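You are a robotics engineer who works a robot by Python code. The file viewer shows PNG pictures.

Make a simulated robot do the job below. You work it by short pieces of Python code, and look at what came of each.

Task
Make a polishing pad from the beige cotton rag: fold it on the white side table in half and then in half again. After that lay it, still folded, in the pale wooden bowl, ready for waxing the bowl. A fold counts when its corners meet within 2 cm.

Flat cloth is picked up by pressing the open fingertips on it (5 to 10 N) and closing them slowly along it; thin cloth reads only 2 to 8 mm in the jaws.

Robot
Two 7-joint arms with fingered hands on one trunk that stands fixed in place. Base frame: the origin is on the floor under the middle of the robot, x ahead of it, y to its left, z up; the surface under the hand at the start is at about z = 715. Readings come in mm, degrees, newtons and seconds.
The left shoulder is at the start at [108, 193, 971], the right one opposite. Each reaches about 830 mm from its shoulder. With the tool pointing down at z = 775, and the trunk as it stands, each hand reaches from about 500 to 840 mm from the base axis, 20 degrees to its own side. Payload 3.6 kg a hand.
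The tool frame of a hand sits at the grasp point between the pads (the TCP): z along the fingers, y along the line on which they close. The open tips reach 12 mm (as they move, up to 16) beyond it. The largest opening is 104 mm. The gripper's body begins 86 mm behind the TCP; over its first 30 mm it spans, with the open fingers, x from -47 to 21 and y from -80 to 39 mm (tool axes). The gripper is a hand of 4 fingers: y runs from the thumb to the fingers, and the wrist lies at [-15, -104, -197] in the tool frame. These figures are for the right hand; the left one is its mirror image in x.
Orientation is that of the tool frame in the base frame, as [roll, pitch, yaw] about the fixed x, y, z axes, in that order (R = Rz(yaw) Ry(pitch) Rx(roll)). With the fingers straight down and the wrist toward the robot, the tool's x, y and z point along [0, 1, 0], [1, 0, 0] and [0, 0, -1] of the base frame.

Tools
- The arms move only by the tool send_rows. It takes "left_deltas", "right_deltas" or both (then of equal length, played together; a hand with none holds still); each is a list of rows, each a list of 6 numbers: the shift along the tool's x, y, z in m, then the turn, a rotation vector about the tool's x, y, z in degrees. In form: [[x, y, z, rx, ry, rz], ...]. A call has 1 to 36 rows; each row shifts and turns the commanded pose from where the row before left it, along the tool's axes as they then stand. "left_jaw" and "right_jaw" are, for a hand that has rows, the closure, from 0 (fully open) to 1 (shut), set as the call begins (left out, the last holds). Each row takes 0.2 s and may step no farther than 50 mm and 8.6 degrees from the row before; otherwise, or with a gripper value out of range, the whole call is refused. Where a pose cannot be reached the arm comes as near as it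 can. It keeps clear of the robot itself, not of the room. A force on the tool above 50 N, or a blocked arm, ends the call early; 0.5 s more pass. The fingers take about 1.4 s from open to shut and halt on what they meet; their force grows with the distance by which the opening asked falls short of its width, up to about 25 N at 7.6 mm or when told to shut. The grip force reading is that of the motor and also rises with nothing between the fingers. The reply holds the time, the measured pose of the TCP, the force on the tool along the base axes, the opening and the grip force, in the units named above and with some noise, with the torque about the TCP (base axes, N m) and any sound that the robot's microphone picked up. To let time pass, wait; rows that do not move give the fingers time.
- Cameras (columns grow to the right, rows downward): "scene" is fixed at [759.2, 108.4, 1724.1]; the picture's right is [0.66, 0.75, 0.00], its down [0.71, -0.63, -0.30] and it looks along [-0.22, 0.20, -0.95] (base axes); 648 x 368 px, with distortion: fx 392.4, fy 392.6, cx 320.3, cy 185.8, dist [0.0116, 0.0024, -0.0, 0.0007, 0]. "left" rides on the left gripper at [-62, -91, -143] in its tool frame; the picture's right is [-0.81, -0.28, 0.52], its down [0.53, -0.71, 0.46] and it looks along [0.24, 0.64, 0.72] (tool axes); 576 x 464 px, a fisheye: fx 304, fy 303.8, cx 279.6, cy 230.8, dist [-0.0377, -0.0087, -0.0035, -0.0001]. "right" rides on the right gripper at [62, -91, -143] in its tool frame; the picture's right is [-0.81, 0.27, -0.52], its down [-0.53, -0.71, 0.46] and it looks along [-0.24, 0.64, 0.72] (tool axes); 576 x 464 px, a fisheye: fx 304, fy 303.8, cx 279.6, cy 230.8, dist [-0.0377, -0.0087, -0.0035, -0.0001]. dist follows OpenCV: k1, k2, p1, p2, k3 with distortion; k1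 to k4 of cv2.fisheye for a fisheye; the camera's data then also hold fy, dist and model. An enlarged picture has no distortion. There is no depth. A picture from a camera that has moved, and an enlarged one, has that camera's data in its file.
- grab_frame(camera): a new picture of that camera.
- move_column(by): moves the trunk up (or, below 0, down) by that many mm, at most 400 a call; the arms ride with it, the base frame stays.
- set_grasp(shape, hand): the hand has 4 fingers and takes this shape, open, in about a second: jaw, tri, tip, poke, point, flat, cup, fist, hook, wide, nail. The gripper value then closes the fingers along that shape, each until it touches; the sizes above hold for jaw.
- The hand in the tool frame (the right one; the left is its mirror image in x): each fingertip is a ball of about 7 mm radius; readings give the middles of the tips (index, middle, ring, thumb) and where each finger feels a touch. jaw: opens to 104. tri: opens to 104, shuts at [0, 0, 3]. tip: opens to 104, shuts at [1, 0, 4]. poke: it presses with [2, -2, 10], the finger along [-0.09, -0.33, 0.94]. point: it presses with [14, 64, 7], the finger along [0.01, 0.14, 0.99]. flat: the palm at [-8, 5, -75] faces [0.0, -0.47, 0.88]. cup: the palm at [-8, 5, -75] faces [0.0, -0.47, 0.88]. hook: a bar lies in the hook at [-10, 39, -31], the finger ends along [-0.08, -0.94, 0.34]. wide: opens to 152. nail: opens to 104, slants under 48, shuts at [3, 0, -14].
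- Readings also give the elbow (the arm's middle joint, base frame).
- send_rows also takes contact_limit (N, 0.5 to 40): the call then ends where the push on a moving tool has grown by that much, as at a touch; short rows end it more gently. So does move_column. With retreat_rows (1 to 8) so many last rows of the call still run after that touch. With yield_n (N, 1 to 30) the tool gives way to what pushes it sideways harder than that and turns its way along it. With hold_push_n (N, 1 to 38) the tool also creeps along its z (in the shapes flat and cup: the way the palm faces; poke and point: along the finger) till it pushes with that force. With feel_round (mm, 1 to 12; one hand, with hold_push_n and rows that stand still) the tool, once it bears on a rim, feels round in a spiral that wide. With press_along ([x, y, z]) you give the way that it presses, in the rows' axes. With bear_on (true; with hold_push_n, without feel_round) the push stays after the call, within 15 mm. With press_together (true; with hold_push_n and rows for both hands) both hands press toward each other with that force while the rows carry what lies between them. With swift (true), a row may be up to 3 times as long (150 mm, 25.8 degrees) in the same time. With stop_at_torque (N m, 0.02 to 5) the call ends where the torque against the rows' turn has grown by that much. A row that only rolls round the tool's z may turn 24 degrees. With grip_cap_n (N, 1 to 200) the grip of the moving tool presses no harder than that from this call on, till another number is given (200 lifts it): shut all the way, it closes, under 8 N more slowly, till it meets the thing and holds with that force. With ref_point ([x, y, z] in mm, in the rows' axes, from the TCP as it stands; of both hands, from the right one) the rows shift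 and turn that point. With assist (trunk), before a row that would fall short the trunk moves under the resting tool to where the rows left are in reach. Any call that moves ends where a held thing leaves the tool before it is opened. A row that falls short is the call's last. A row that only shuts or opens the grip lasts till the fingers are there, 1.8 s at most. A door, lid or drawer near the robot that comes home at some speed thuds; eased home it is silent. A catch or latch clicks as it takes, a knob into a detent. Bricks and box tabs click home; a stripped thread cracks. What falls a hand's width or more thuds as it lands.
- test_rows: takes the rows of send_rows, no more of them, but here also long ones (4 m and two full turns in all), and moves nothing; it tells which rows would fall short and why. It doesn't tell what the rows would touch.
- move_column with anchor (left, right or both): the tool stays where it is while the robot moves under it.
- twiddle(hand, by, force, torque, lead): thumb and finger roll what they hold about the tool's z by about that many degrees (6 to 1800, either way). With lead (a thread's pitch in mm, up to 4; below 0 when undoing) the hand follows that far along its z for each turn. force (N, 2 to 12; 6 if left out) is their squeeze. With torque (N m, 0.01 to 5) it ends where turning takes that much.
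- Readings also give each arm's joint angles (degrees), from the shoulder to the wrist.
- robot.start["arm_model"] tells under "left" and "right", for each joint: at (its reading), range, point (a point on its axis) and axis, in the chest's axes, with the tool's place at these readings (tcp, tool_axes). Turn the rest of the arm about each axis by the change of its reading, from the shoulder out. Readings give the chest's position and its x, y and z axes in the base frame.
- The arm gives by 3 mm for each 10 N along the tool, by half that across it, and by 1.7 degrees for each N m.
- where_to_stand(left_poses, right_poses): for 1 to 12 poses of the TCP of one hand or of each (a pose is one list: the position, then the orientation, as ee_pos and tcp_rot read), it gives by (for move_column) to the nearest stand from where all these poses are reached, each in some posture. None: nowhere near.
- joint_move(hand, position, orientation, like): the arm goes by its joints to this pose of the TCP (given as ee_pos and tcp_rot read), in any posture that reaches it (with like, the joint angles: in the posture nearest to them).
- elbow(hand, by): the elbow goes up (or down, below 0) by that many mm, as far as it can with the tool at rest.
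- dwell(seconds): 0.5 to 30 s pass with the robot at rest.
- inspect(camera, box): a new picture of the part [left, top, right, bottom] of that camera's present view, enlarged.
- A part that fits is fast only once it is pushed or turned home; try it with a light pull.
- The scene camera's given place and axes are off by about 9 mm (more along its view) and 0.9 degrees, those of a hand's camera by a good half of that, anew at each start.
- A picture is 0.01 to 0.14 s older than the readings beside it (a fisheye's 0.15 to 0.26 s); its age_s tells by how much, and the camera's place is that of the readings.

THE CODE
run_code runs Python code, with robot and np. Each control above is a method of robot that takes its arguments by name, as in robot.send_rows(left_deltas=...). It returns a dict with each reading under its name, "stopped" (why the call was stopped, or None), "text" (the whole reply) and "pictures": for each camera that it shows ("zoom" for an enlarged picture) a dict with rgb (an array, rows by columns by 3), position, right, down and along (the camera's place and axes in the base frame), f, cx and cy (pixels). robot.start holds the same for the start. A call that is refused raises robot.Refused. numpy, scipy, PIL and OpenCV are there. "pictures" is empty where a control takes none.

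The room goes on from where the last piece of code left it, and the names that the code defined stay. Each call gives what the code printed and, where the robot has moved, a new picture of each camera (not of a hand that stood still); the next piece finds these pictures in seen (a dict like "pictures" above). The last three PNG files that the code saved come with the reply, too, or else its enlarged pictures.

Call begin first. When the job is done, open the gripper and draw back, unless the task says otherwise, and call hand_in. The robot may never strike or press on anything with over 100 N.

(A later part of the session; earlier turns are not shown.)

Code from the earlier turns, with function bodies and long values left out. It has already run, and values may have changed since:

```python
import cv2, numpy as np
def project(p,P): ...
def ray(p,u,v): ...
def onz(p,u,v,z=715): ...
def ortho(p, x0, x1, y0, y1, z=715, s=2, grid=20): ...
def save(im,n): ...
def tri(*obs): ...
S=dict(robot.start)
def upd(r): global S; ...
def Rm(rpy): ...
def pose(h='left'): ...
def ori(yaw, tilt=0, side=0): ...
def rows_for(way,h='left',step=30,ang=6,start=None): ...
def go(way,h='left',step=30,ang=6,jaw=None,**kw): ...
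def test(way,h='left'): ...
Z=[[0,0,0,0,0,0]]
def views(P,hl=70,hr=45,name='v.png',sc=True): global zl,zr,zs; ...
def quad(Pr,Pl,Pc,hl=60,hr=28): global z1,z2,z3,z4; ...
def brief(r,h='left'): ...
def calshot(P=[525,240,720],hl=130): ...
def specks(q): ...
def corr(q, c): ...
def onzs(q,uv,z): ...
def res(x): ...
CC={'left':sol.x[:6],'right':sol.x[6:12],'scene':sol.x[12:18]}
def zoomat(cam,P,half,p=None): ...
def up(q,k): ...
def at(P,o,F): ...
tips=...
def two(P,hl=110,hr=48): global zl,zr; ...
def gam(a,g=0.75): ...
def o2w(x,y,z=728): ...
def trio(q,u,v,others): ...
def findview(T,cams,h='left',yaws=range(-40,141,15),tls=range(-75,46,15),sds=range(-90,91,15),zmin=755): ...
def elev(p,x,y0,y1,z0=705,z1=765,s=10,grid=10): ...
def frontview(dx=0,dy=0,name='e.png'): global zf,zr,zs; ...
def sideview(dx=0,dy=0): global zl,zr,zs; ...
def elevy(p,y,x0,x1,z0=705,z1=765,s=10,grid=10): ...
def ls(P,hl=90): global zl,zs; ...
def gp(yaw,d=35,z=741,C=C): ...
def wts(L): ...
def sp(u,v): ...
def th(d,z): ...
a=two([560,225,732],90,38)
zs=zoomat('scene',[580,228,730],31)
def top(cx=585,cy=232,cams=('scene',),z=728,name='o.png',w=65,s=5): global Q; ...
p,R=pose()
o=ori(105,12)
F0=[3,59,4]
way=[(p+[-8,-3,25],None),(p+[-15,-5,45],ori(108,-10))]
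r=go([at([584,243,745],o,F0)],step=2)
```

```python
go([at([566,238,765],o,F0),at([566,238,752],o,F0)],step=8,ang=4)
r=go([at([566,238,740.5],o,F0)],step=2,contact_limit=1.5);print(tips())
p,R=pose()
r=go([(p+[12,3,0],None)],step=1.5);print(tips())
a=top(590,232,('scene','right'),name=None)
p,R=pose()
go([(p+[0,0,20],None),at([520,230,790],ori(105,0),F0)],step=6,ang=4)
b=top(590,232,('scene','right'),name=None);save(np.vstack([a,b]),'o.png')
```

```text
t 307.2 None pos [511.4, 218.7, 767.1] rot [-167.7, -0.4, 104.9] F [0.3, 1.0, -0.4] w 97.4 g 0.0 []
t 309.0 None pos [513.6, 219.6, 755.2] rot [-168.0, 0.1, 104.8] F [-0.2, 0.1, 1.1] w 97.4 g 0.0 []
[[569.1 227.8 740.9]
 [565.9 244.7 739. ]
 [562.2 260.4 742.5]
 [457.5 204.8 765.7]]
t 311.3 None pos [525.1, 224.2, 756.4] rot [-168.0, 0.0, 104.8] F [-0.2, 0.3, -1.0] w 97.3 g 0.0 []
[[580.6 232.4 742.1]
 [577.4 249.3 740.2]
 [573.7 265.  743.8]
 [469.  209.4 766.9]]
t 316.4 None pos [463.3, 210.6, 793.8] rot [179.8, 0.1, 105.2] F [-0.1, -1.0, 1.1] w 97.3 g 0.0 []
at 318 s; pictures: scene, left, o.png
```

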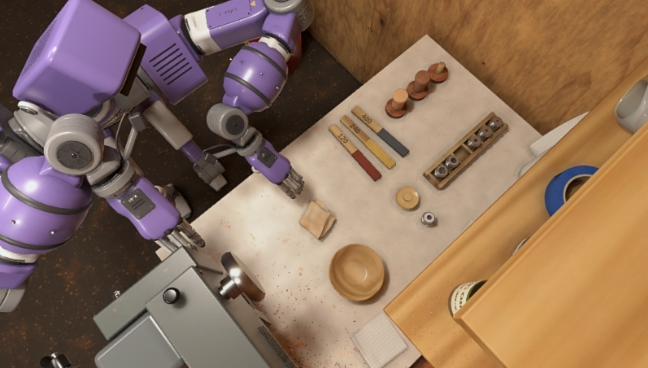

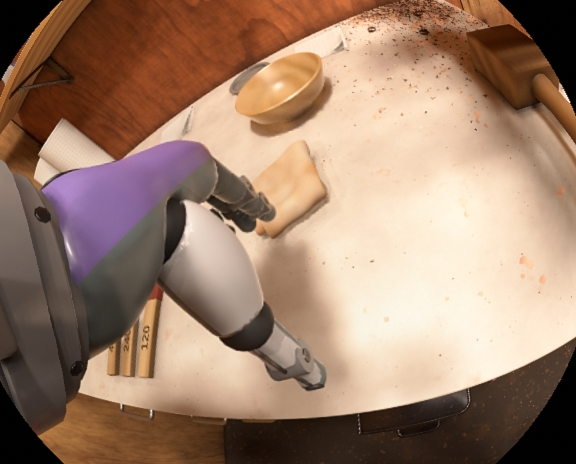

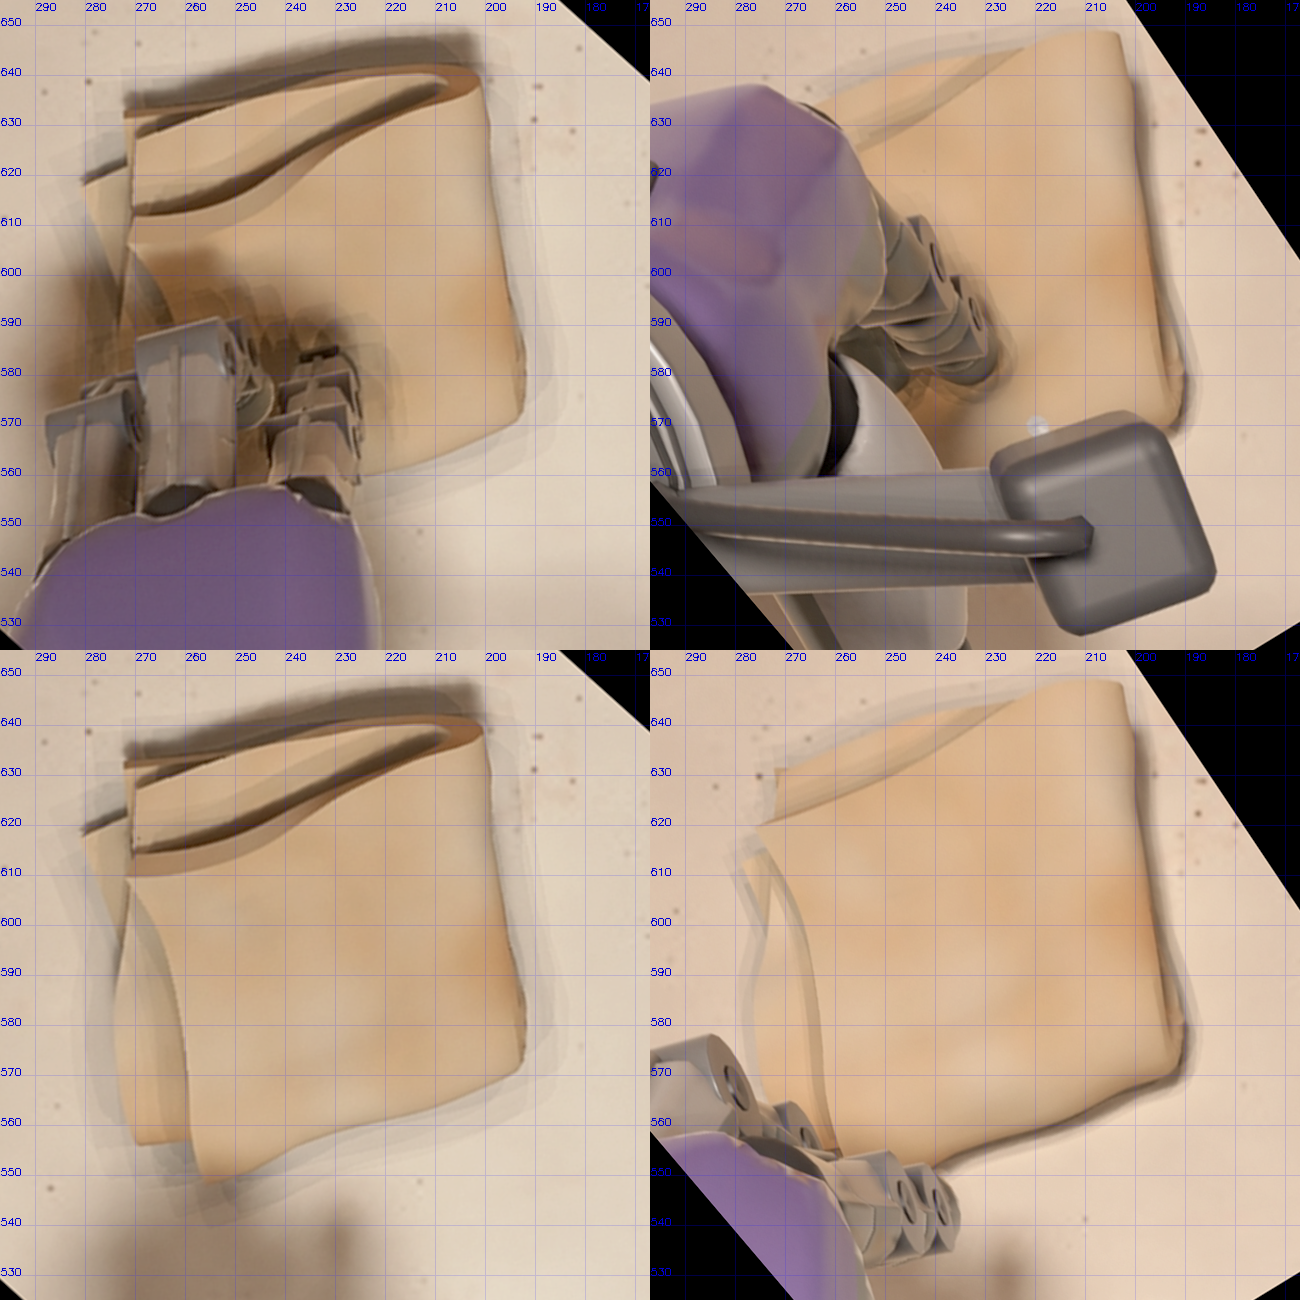

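```python
go([([500,215,800],ori(107,0))],step=10)
r=upd(robot.set_grasp(shape='tri',hand='left'));print(r['left_fingertips'])
r=upd(robot.send_rows(left_deltas=Z*5,left_jaw=0.68));print(r['left_fingertips'],r['left_grip_width'])
# bowl rim from the scene and the hand cameras
zs=zoomat('scene',[760,215,765],45);zr=zoomat('right',[760,215,750],45);zl=zoomat('left',[760,215,750],65)
save(np.hstack([ortho(q,680,850,130,300,z=765,s=3.6,grid=10) for q in (zs,zr,zl)]),'o.png')
```

```text
t 320.8 None pos [500.3, 213.6, 801.2] rot [-179.9, -0.1, 107.0] F [0.9, 0.6, -0.6] w 97.3 g 0.0 []
[[-8.5, 57.2, 3.9], [9.6, 59.9, 3.9], [25.5, -7.2, -51.8], [0.0, -58.9, 1.8]]
[[-8.0, 24.1, 3.4], [8.3, 23.9, 4.1], [24.9, -7.0, -54.7], [-0.9, -24.7, 3.4]] 34.4
at 324 s; pictures: scene, left, o.png
```

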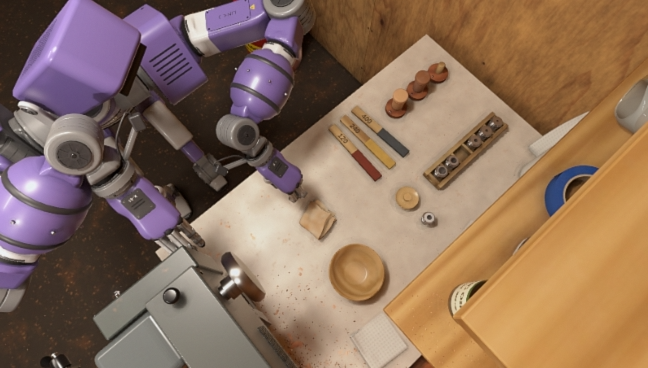

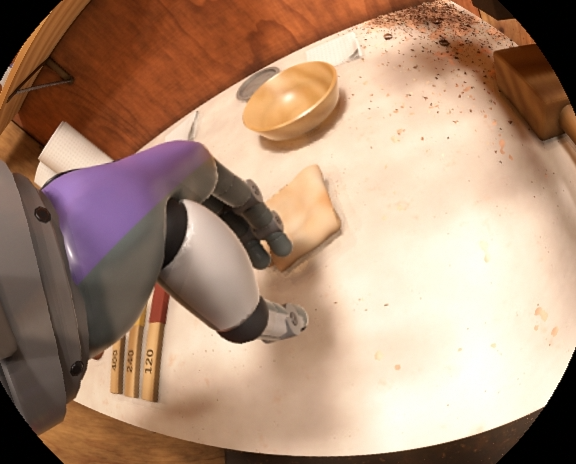

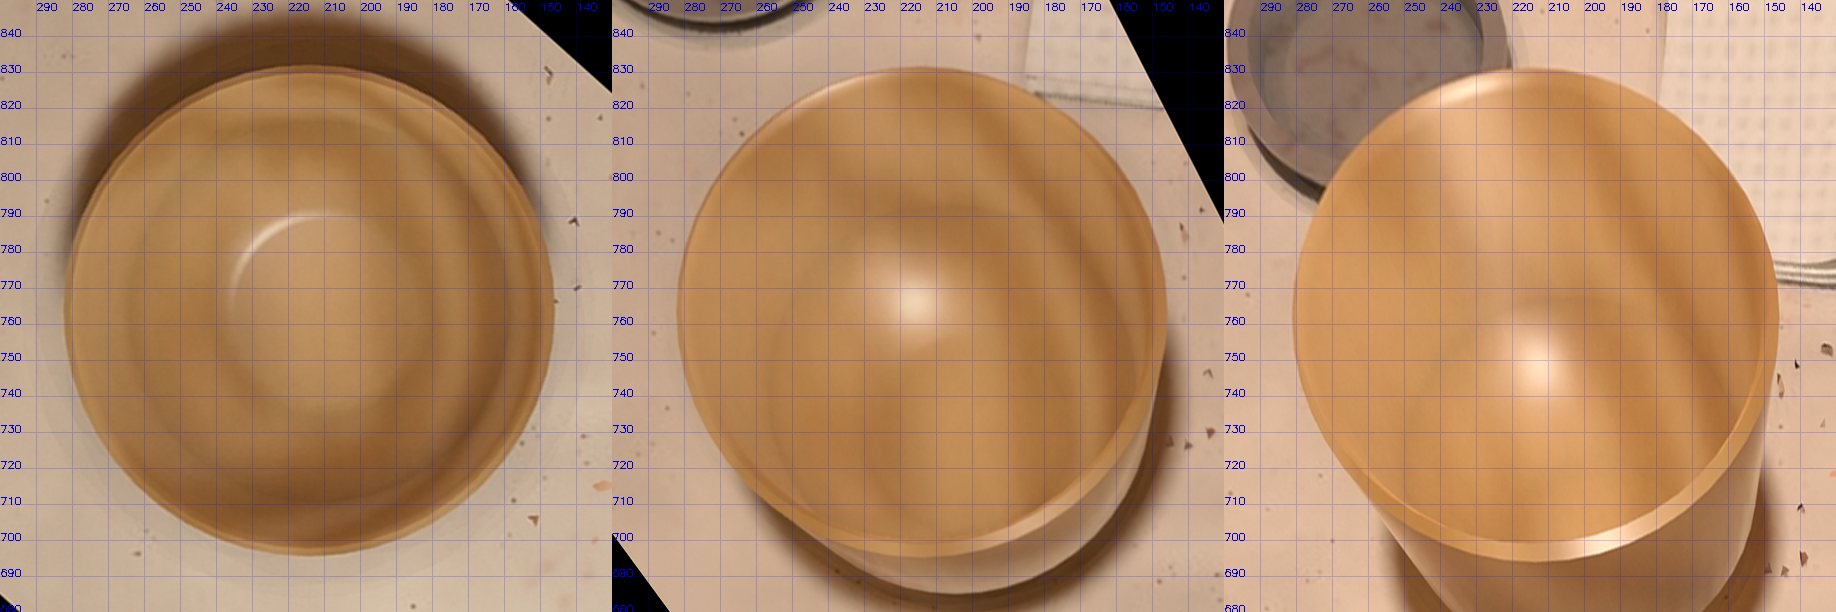

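```python
o=ori(107,-13);n=np.array([np.cos(np.radians(17)),np.sin(np.radians(17)),0]);A=np.array([559,226,0.]);TH=[0,-24.5,3.4]
way=[at(th(-10,770),o,TH),at(th(-10,748),o,TH)]
bw=[([585,232,800],ori(100,-40)),([700,220,830],ori(92,-50)),([800,214,810],ori(90,-50)),([770,214,780],ori(90,-40)),([757,214,738],ori(90,-3))]
print(test(way+[at(th(-10,724),o,TH)]).split('\n')[0]);print(test(way+bw).split('\n')[0])
go(way,step=8,ang=4)
r=go([at(th(-10,720),o,TH)],step=2,contact_limit=3);print(tips());print([l for l in r['text'].split('\n') if 'touch' in l])
save(gam(two([580,230,732],100,40)),'v.png');top(590,232);
```

```text
every row is in reach
every row is in reach
t 327.4 None pos [571.7, 230.3, 755.9] rot [167.4, -0.1, 106.8] F [-0.1, 0.7, 0.5] w 34.4 g 0.0 []
t 330.7 stopped in row 14 (left hand): the force on the tool changed by as much as was asked; the commanded pose now lies on the row's line, as far along as the tool got pos [572.0, 231.2, 733.5] rot [166.8, 0.2, 107.4] F [-0.1, 1.0, 2.2] w 33.9 g 0.0 []
[[598.4 229.7 734.9]
 [593.1 245.4 734.7]
 [546.1 249.4 785.1]
 [550.1 223.4 724.6]]
[]
at 331 s; pictures: scene, left, v.png, o.png
```

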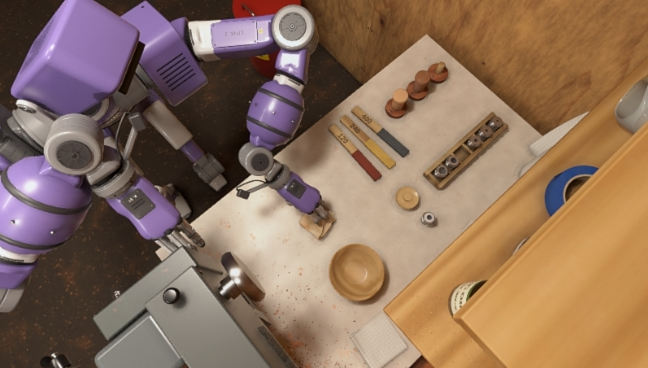

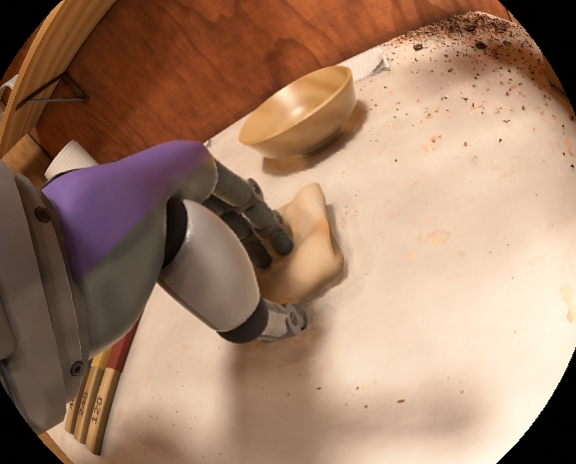

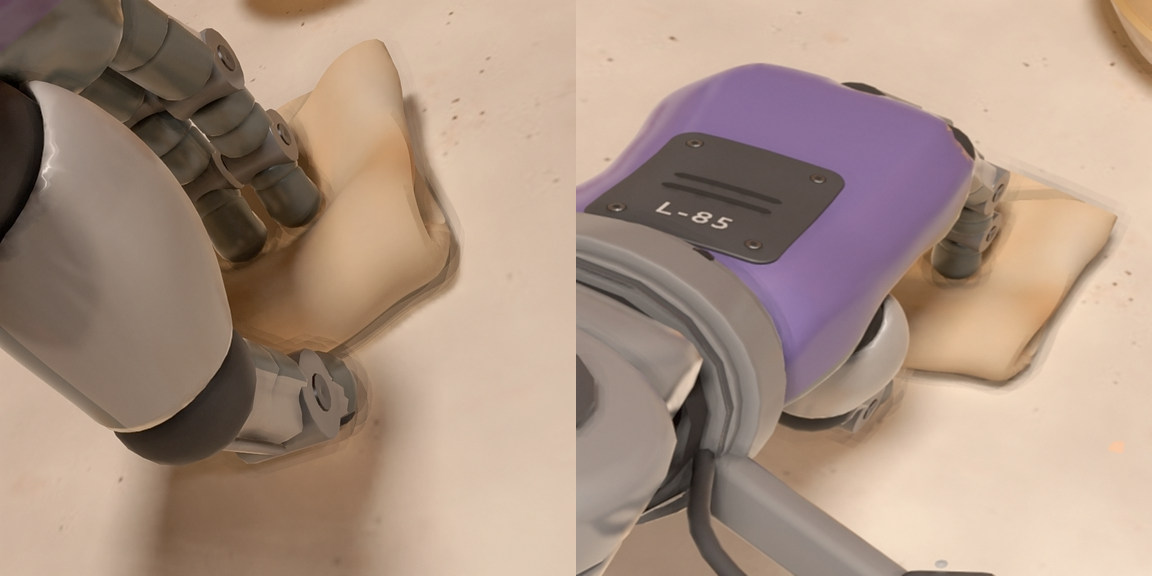

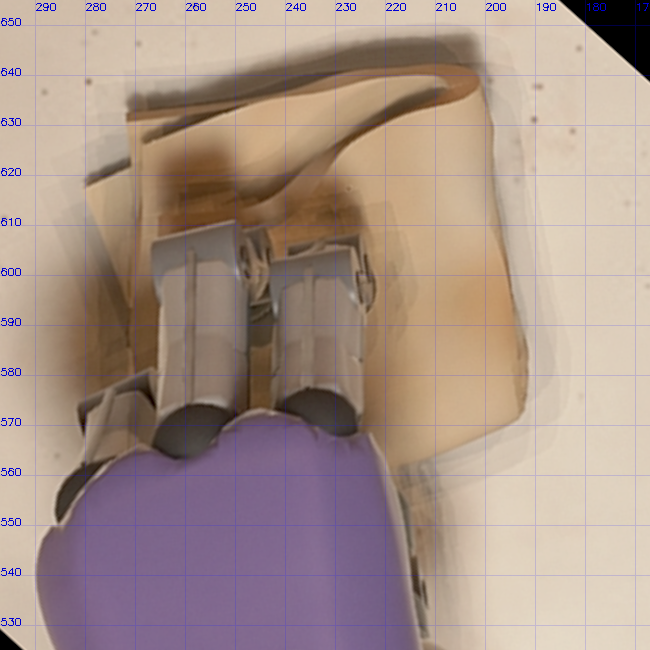

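```python
r=robot.dwell(seconds=0.5); upd(r); print(r['text'])
a=robot.grab_frame(camera='scene')['pictures']['scene']; save(up(a,2) if False else a['rgb'],'sc.png')
views(np.array([590,240,728]),45,22,'v.png')
```

```text
t: 331.2
left_ee_pos: [572.1, 230.8, 733.4]
left_tcp_rot: [166.8, 0.2, 107.3]
left_wrist_force: [0.6, -0.5, 1.0]
left_mean force: [0.31, 0.41, 2.41]
left_moment: [-0.01, -0.04, -0.03]
left_grip_width: 34.6
left_grasp_force: 0.1
left_shape: tri
left_fingertips: [[-7.9, 24.0, 3.9], [9.4, 23.3, 3.6], [24.9, -7.0, -54.7], [-0.9, -24.7, 3.4]]
left_joint angles: [-34.9, 123.8, 56.8, 125.7, 32.0, -72.9, 104.0]
left_elbow: [301.0, 439.0, 1006.8]
right_ee_pos: [481.4, 5.2, 1033.8]
right_tcp_rot: [-180.0, 0.0, 90.1]
right_wrist_force: [0.2, -0.1, -0.2]
right_mean force: [0.13, -0.19, 0.09]
right_moment: [0.0, 0.0, -0.01]
right_grip_width: 103.3
right_grasp_force: 0.0
right_shape: jaw
right_fingertips: [[6.9, 58.0, 2.5], [-10.8, 59.3, 3.3], [-28.2, 59.0, -0.3], [0.0, -59.1, 2.6]]
right_joint angles: [151.5, 18.4, -63.7, 104.0, -99.6, 113.8, -99.7]
right_elbow: [385.5, -265.9, 1101.4]
trunk travel left (down, up): [-200.0, 336.0]
chest position: [92.6, -0.7, 984.0]
chest axes: [[0.7724, 0.0, -0.6351], [0.0, 1.0, 0.0001], [0.6351, -0.0001, 0.7724]]
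at 331 s; pictures: scene, sc.png, v.png
```

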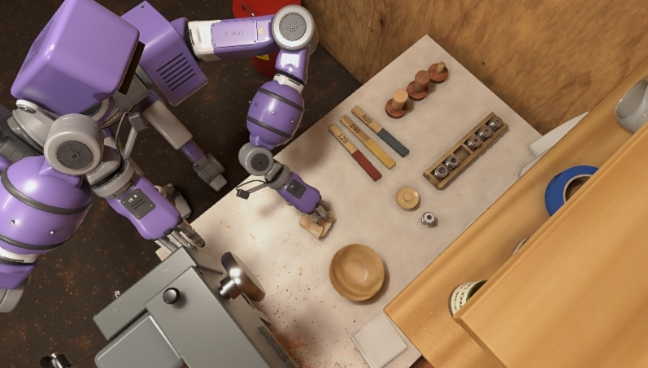

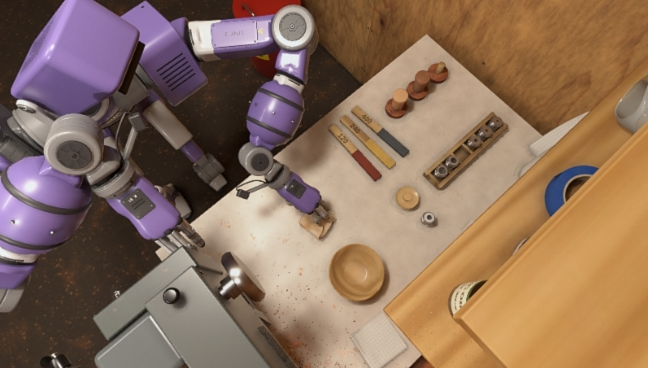

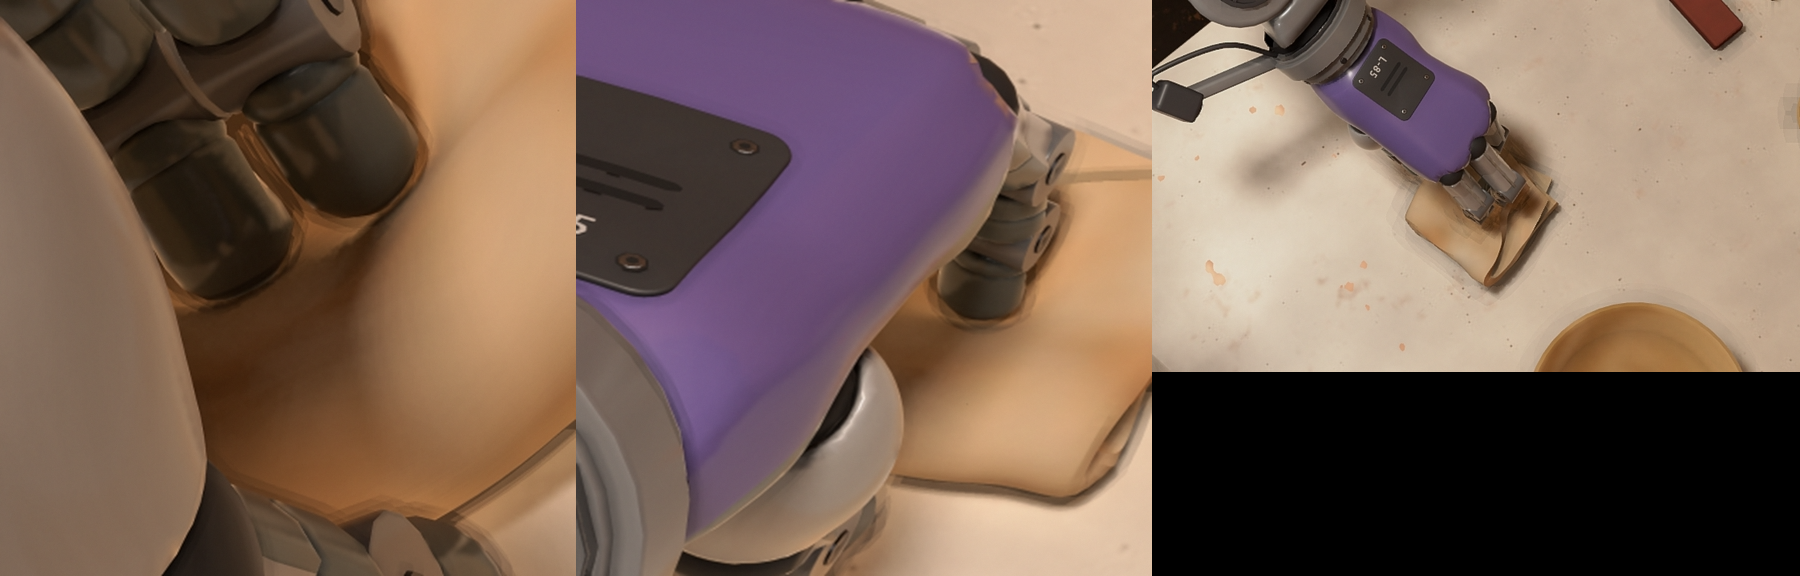

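```python
r=upd(robot.send_rows(left_deltas=Z*5,hold_push_n=5));brief(r);print(tips())
r=upd(robot.send_rows(left_deltas=Z*18,left_jaw=1,hold_push_n=5,grip_cap_n=7.5));brief(r);print(tips(),S['left_fingertips'])
views(np.array([580,236,728]),80,35,'v.png')
top(590,236,name='o.png')
```

```text
t 332.7 None pos [572.3, 231.2, 733.3] rot [166.8, 0.2, 107.3] F [-0.9, 0.5, 6.1] w 32.4 g 0.1 [('left_touch', [None, None, None, [-3.5, -28.1, 12.1]])]
[[598.3 229.6 734.3]
 [593.5 246.2 735.2]
 [546.4 249.4 784.9]
 [550.7 224.7 725.3]]
t 336.8 None pos [571.5, 230.5, 733.3] rot [166.4, 0.2, 107.3] F [1.3, -0.1, 6.2] w 6.6 g 7.6 []
[[586.6 224.9 730.3]
 [582.8 243.6 732.9]
 [544.5 249.  795.3]
 [562.2 228.3 727.8]] [[-9.8, 11.7, 6.0], [9.1, 14.2, 3.8], [25.5, -5.1, -65.1], [0.7, -10.5, 3.1]]
at 337 s; pictures: scene, left, v.png, o.png
```

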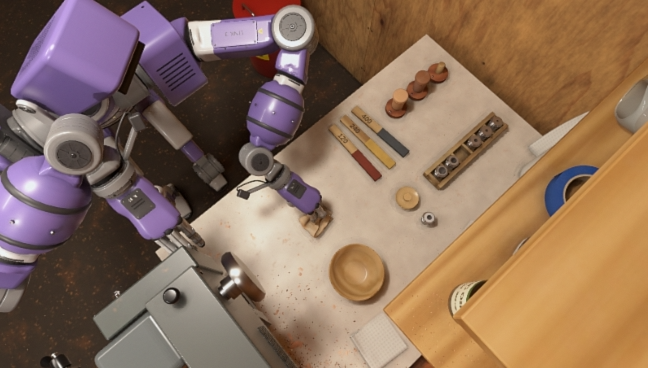

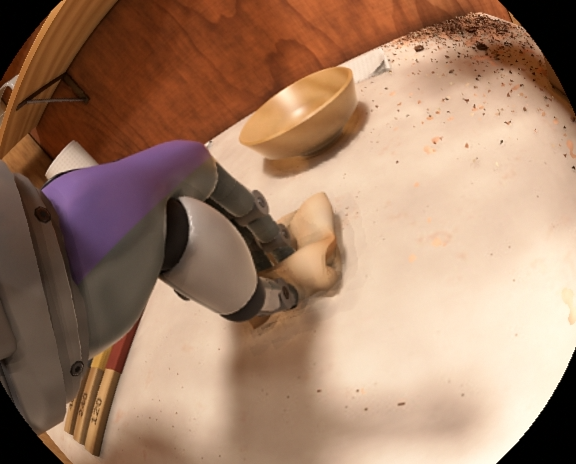

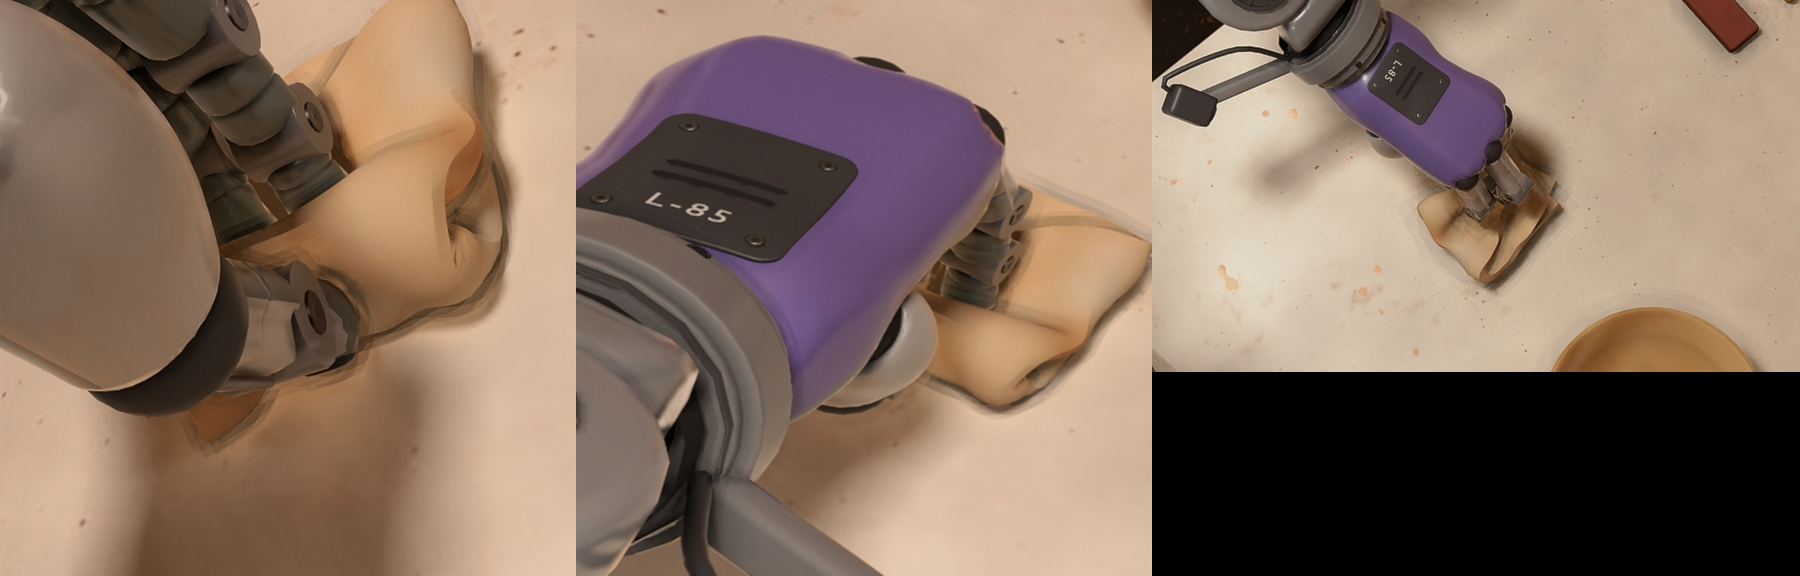

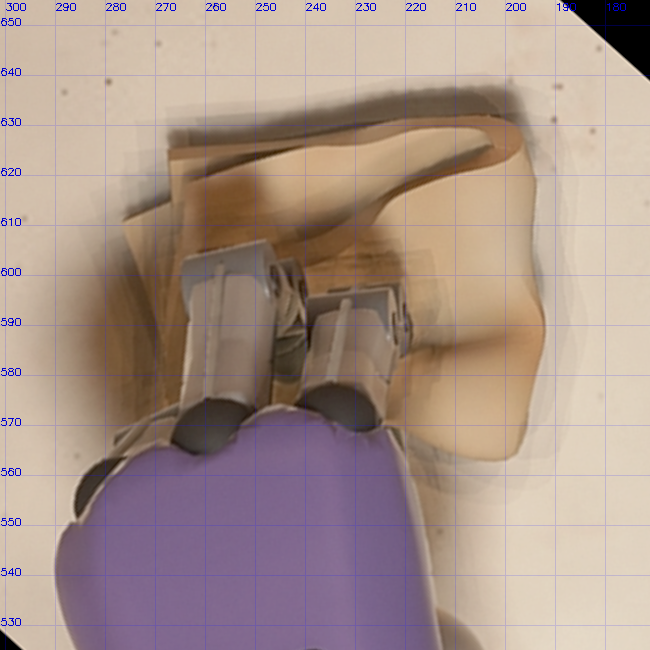

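```python
go([((574,231,748),ori(107,-18))],step=4,ang=2)
print(tips(),S['left_fingertips'])
views(np.array([585,236,738]),90,40,'v.png')
top(590,236,z=738,name='o.png')
```

```text
t 337.9 None pos [574.2, 231.7, 745.9] rot [162.5, -0.2, 107.0] F [0.1, -0.2, -0.7] w 6.1 g 7.8 []
[[589.5 226.1 743.7]
 [585.6 244.7 746.6]
 [543.4 248.7 806.5]
 [566.5 229.7 740.9]] [[-9.8, 11.7, 6.0], [9.1, 14.2, 3.8], [25.5, -5.1, -65.1], [0.3, -9.1, 2.4]]
at 338 s; pictures: scene, left, v.png, o.png
```

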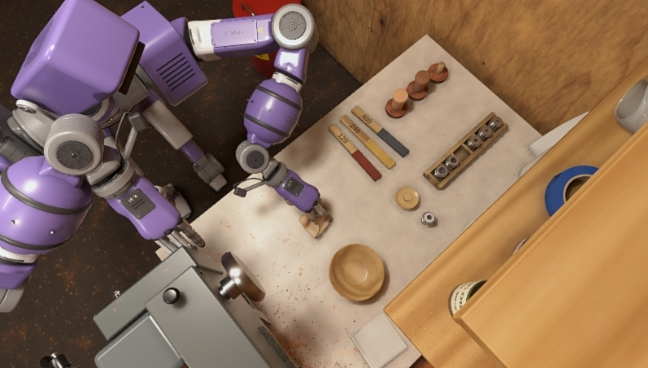

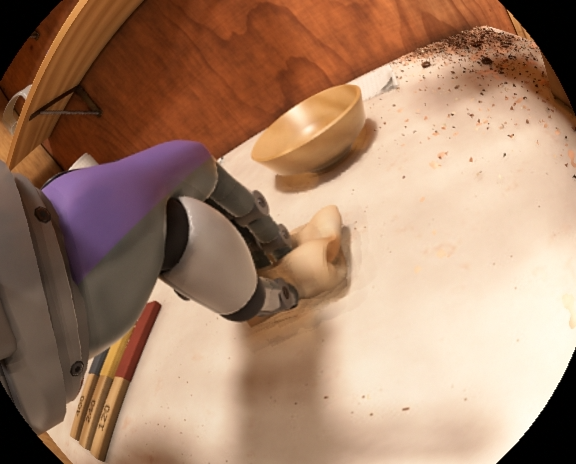

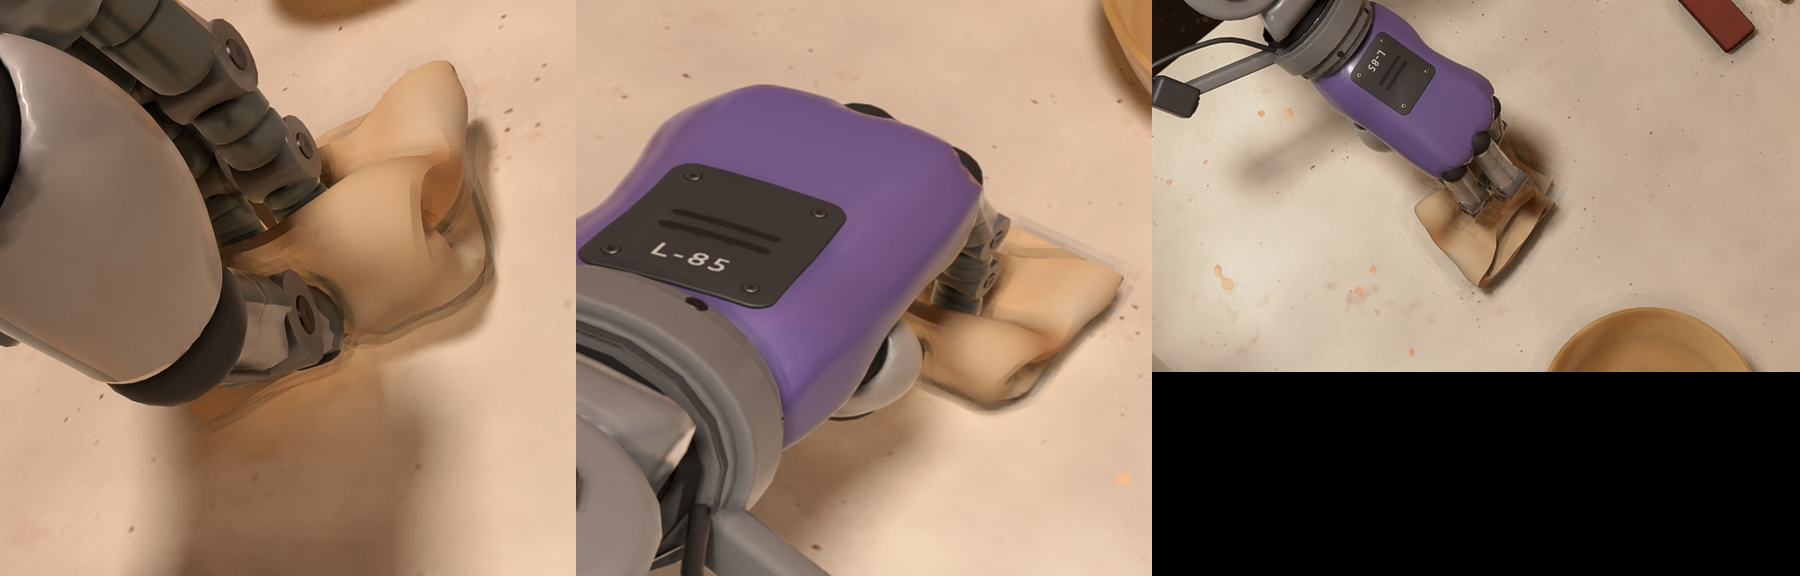

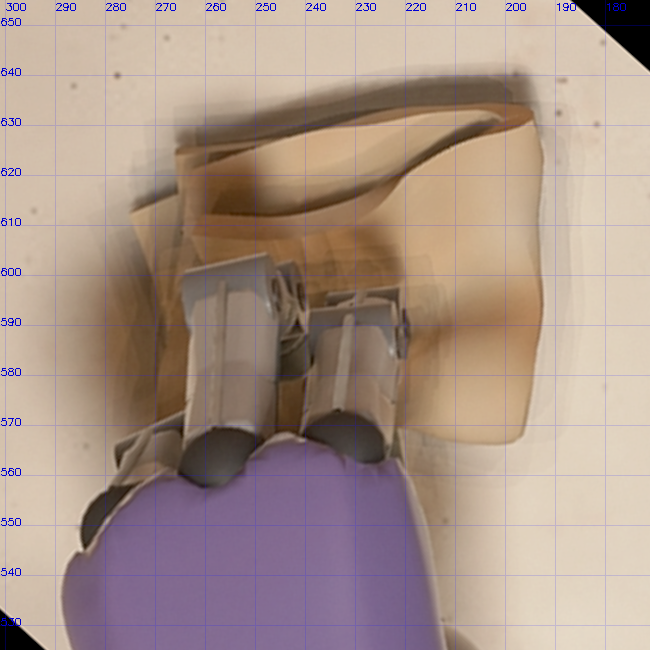

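```python
way=[((582,232,770),ori(105,-30)),((588,232,795),ori(103,-40))]
print(test(way))
go(way,step=5,ang=2.5)
r=upd(robot.send_rows(left_deltas=Z*3));brief(r)
print(tips(),S['left_fingertips'])
views(np.array([600,236,775]),110,45,'v.png')
top(595,236,z=770,name='o.png')
```

```text
every row is in reach
left fingertips at the last pose, as now bent (base frame): [[603.0, 226.0, 798.0], [600.0, 243.0, 801.0], [538.0, 246.0, 841.0], [584.0, 231.0, 786.0]]
t 340.7 None pos [587.5, 231.8, 794.8] rot [139.9, 0.0, 102.9] F [0.5, -1.0, -0.3] w 6.4 g 7.7 []
t 341.5 None pos [587.5, 231.9, 794.8] rot [140.0, 0.0, 102.9] F [0.0, -0.3, 0.7] w 6.4 g 7.5 []
[[602.2 225.2 797.7]
 [598.5 243.7 801. ]
 [537.2 246.5 841.4]
 [582.1 231.  787.1]] [[-9.8, 11.7, 6.0], [9.1, 14.2, 3.8], [25.5, -5.1, -65.1], [0.3, -9.1, 2.4]]
at 342 s; pictures: scene, left, v.png, o.png
```

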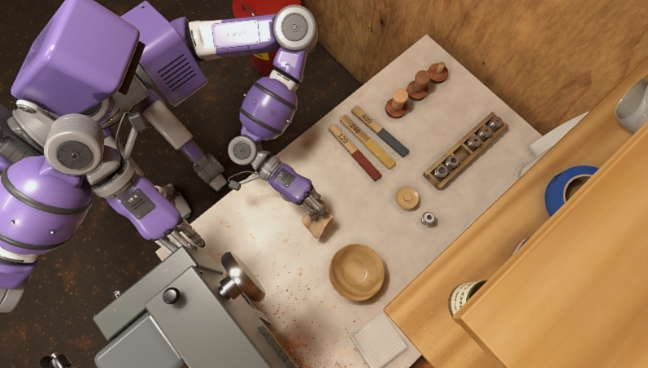

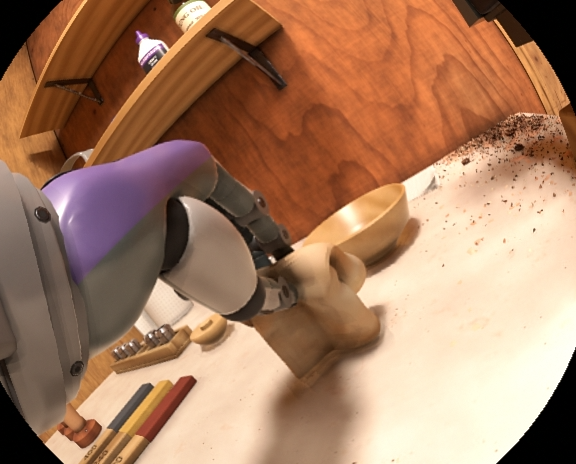

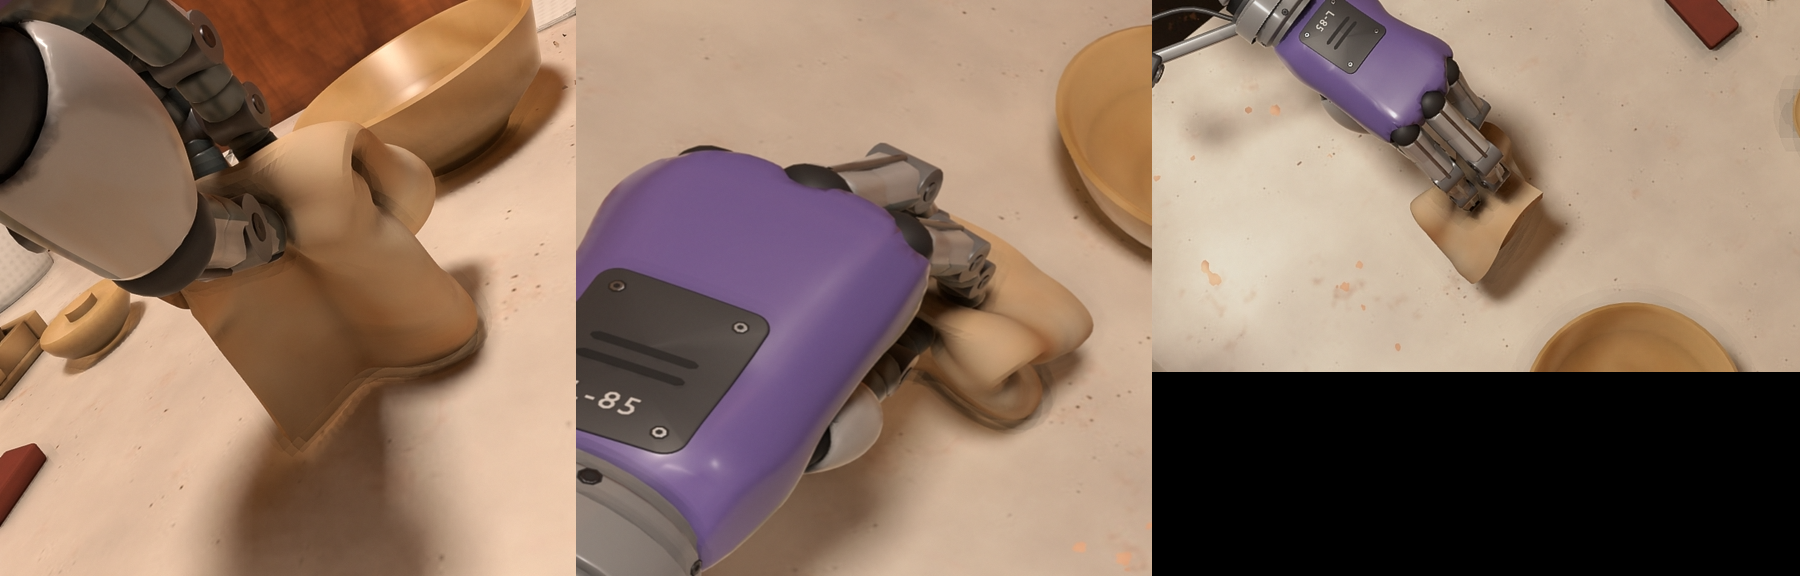

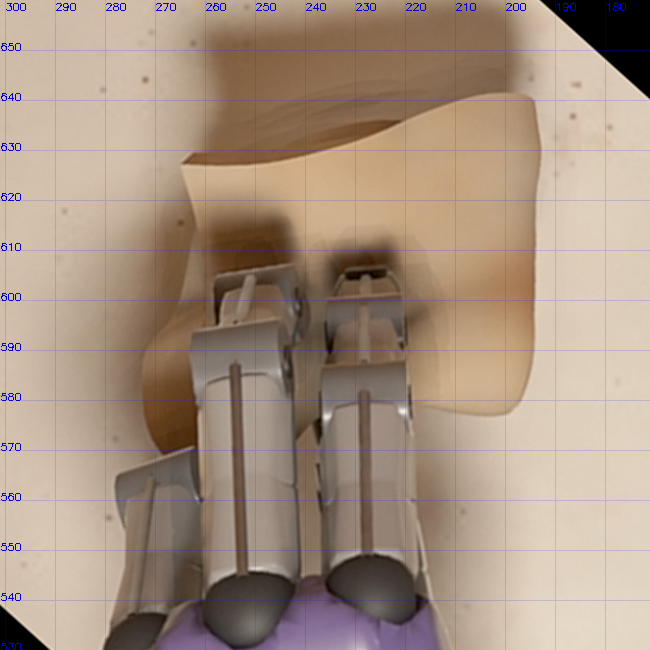

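```python
print(tri((zl,470,345),(zr,1020-576,425)))
print(tri((zl,432,190),(zr,1090-576,330),(zs,1478-1152,281)))
for z in (720,725,730,735): print(z,onz(zl,297,452,z))
pl=corr(robot.grab_frame(camera='left')['pictures']['left'],CC['left'])
zl2=zoomat('left',[600,235,755],90)
save(gam(zl2['rgb']),'l.png')
print(zl2['rgb'].shape)
```

```text
(array([606. , 203.5, 719.8]), [2.5, 2.5])
(array([640.4, 199.2, 753.6]), [1.3, 2.3, 1.1])
720 [583.25609827 262.58097937 720.        ]
725 [577.60272448 257.46543975 725.        ]
730 [571.94935069 252.34990014 730.        ]
735 [566.2959769  247.23436052 735.        ]
(576, 576, 3)
at 342 s; pictures: l.png
```

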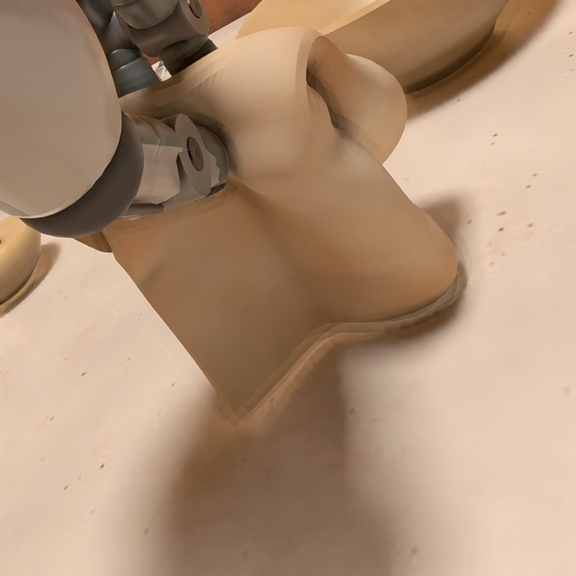

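```python
way=[((600,231,860),ori(100,-45)),((700,222,862),ori(94,-45))]
print(test(way+[((805,216,858),ori(90,-45)),((805,216,815),ori(90,-45)),((775,216,770),ori(90,-35)),((750,216,740),ori(90,-8))]))
go(way,step=8,ang=2.5)
r=upd(robot.send_rows(left_deltas=Z*3));brief(r)
print(tips(),S['left_fingertips'])
views(np.array([715,222,825]),110,45,'v.png')
```

```text
every row is in reach
left fingertips at the last pose, as now bent (base frame): [[764.0, 207.0, 737.0], [767.0, 224.0, 739.0], [737.0, 241.0, 804.0], [743.0, 216.0, 736.0]]
t 346.2 None pos [700.8, 222.9, 861.6] rot [134.8, 0.1, 93.9] F [0.0, -0.1, 0.9] w 6.4 g 6.9 []
t 347.1 None pos [700.4, 222.9, 861.8] rot [134.8, 0.1, 94.0] F [0.0, 0.1, -0.1] w 6.4 g 7.5 []
[[713.6 214.  865.9]
 [712.4 232.9 869.2]
 [649.  244.9 904. ]
 [696.8 222.4 854.8]] [[-9.8, 11.7, 6.0], [9.1, 14.2, 3.8], [25.5, -5.1, -65.1], [-0.2, -7.5, 2.4]]
at 347 s; pictures: scene, left, v.png
```

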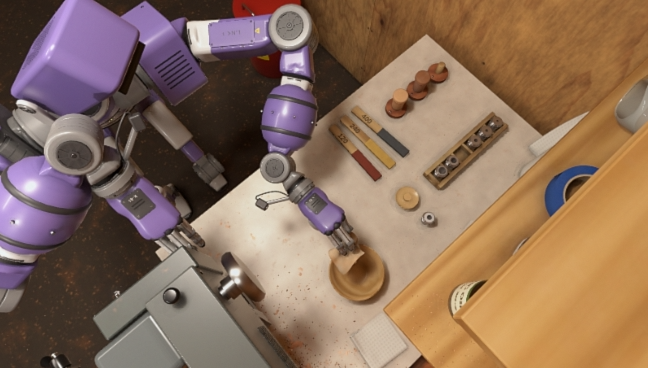

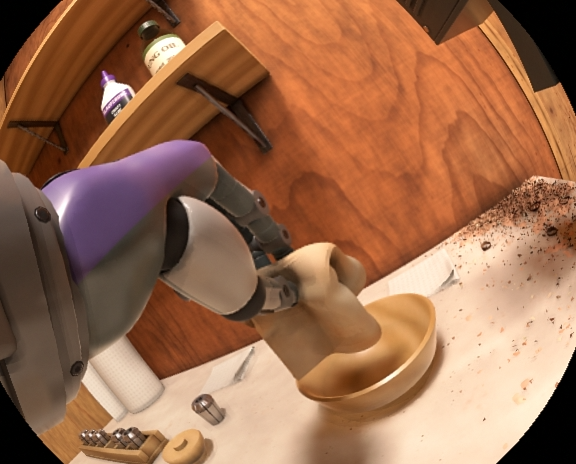

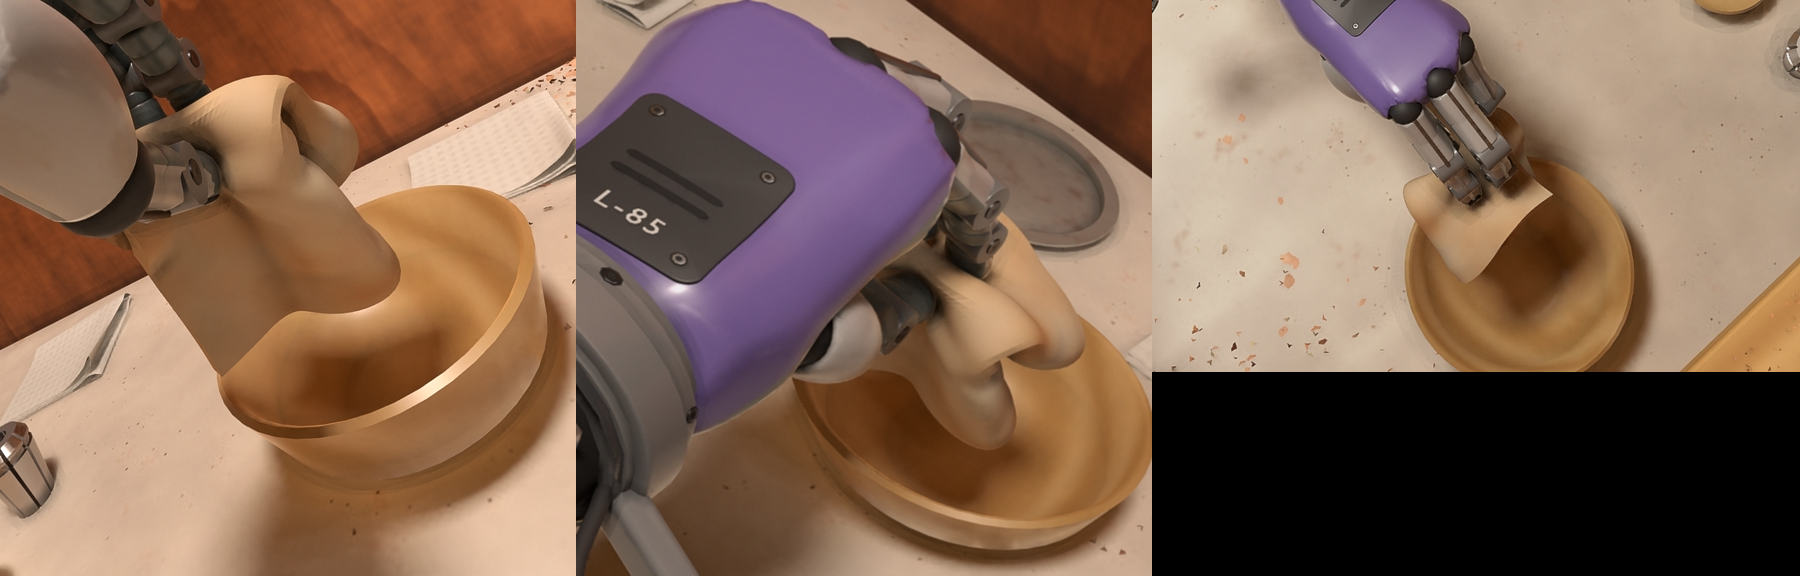

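```python
way=[((828,216,858),ori(90,-45)),((828,216,828),ori(90,-45))]
print(test(way+[((808,216,814),ori(90,-45)),((787,216,797),ori(90,-42)),((770,216,773),ori(90,-30)),((758,216,754),ori(90,-16)),((749,216,740),ori(90,-5))]))
go(way[:1],step=8,ang=2.5)
r=upd(robot.send_rows(left_deltas=Z*3));brief(r)
print(tips(),S['left_fingertips'])
views(np.array([835,216,810]),110,40,'v.png')
```

```text
every row is in reach
left fingertips at the last pose, as now bent (base frame): [[762.0, 206.0, 736.0], [765.0, 223.0, 738.0], [739.0, 240.0, 805.0], [742.0, 215.0, 737.0]]
t 350.8 None pos [828.5, 214.6, 858.4] rot [134.7, 0.2, 90.2] F [-0.3, 0.2, -0.9] w 6.4 g 7.8 []
t 351.6 None pos [828.5, 214.4, 858.3] rot [134.7, 0.2, 90.2] F [-0.4, -0.4, -0.7] w 6.4 g 7.4 []
[[841.  204.7 862.4]
 [841.2 223.6 865.7]
 [778.6 239.9 900.4]
 [824.3 212.7 849.4]] [[-9.8, 11.7, 6.0], [9.1, 14.2, 3.8], [25.5, -5.1, -65.1], [-1.7, -9.3, 3.3]]
at 352 s; pictures: scene, left, v.png
```

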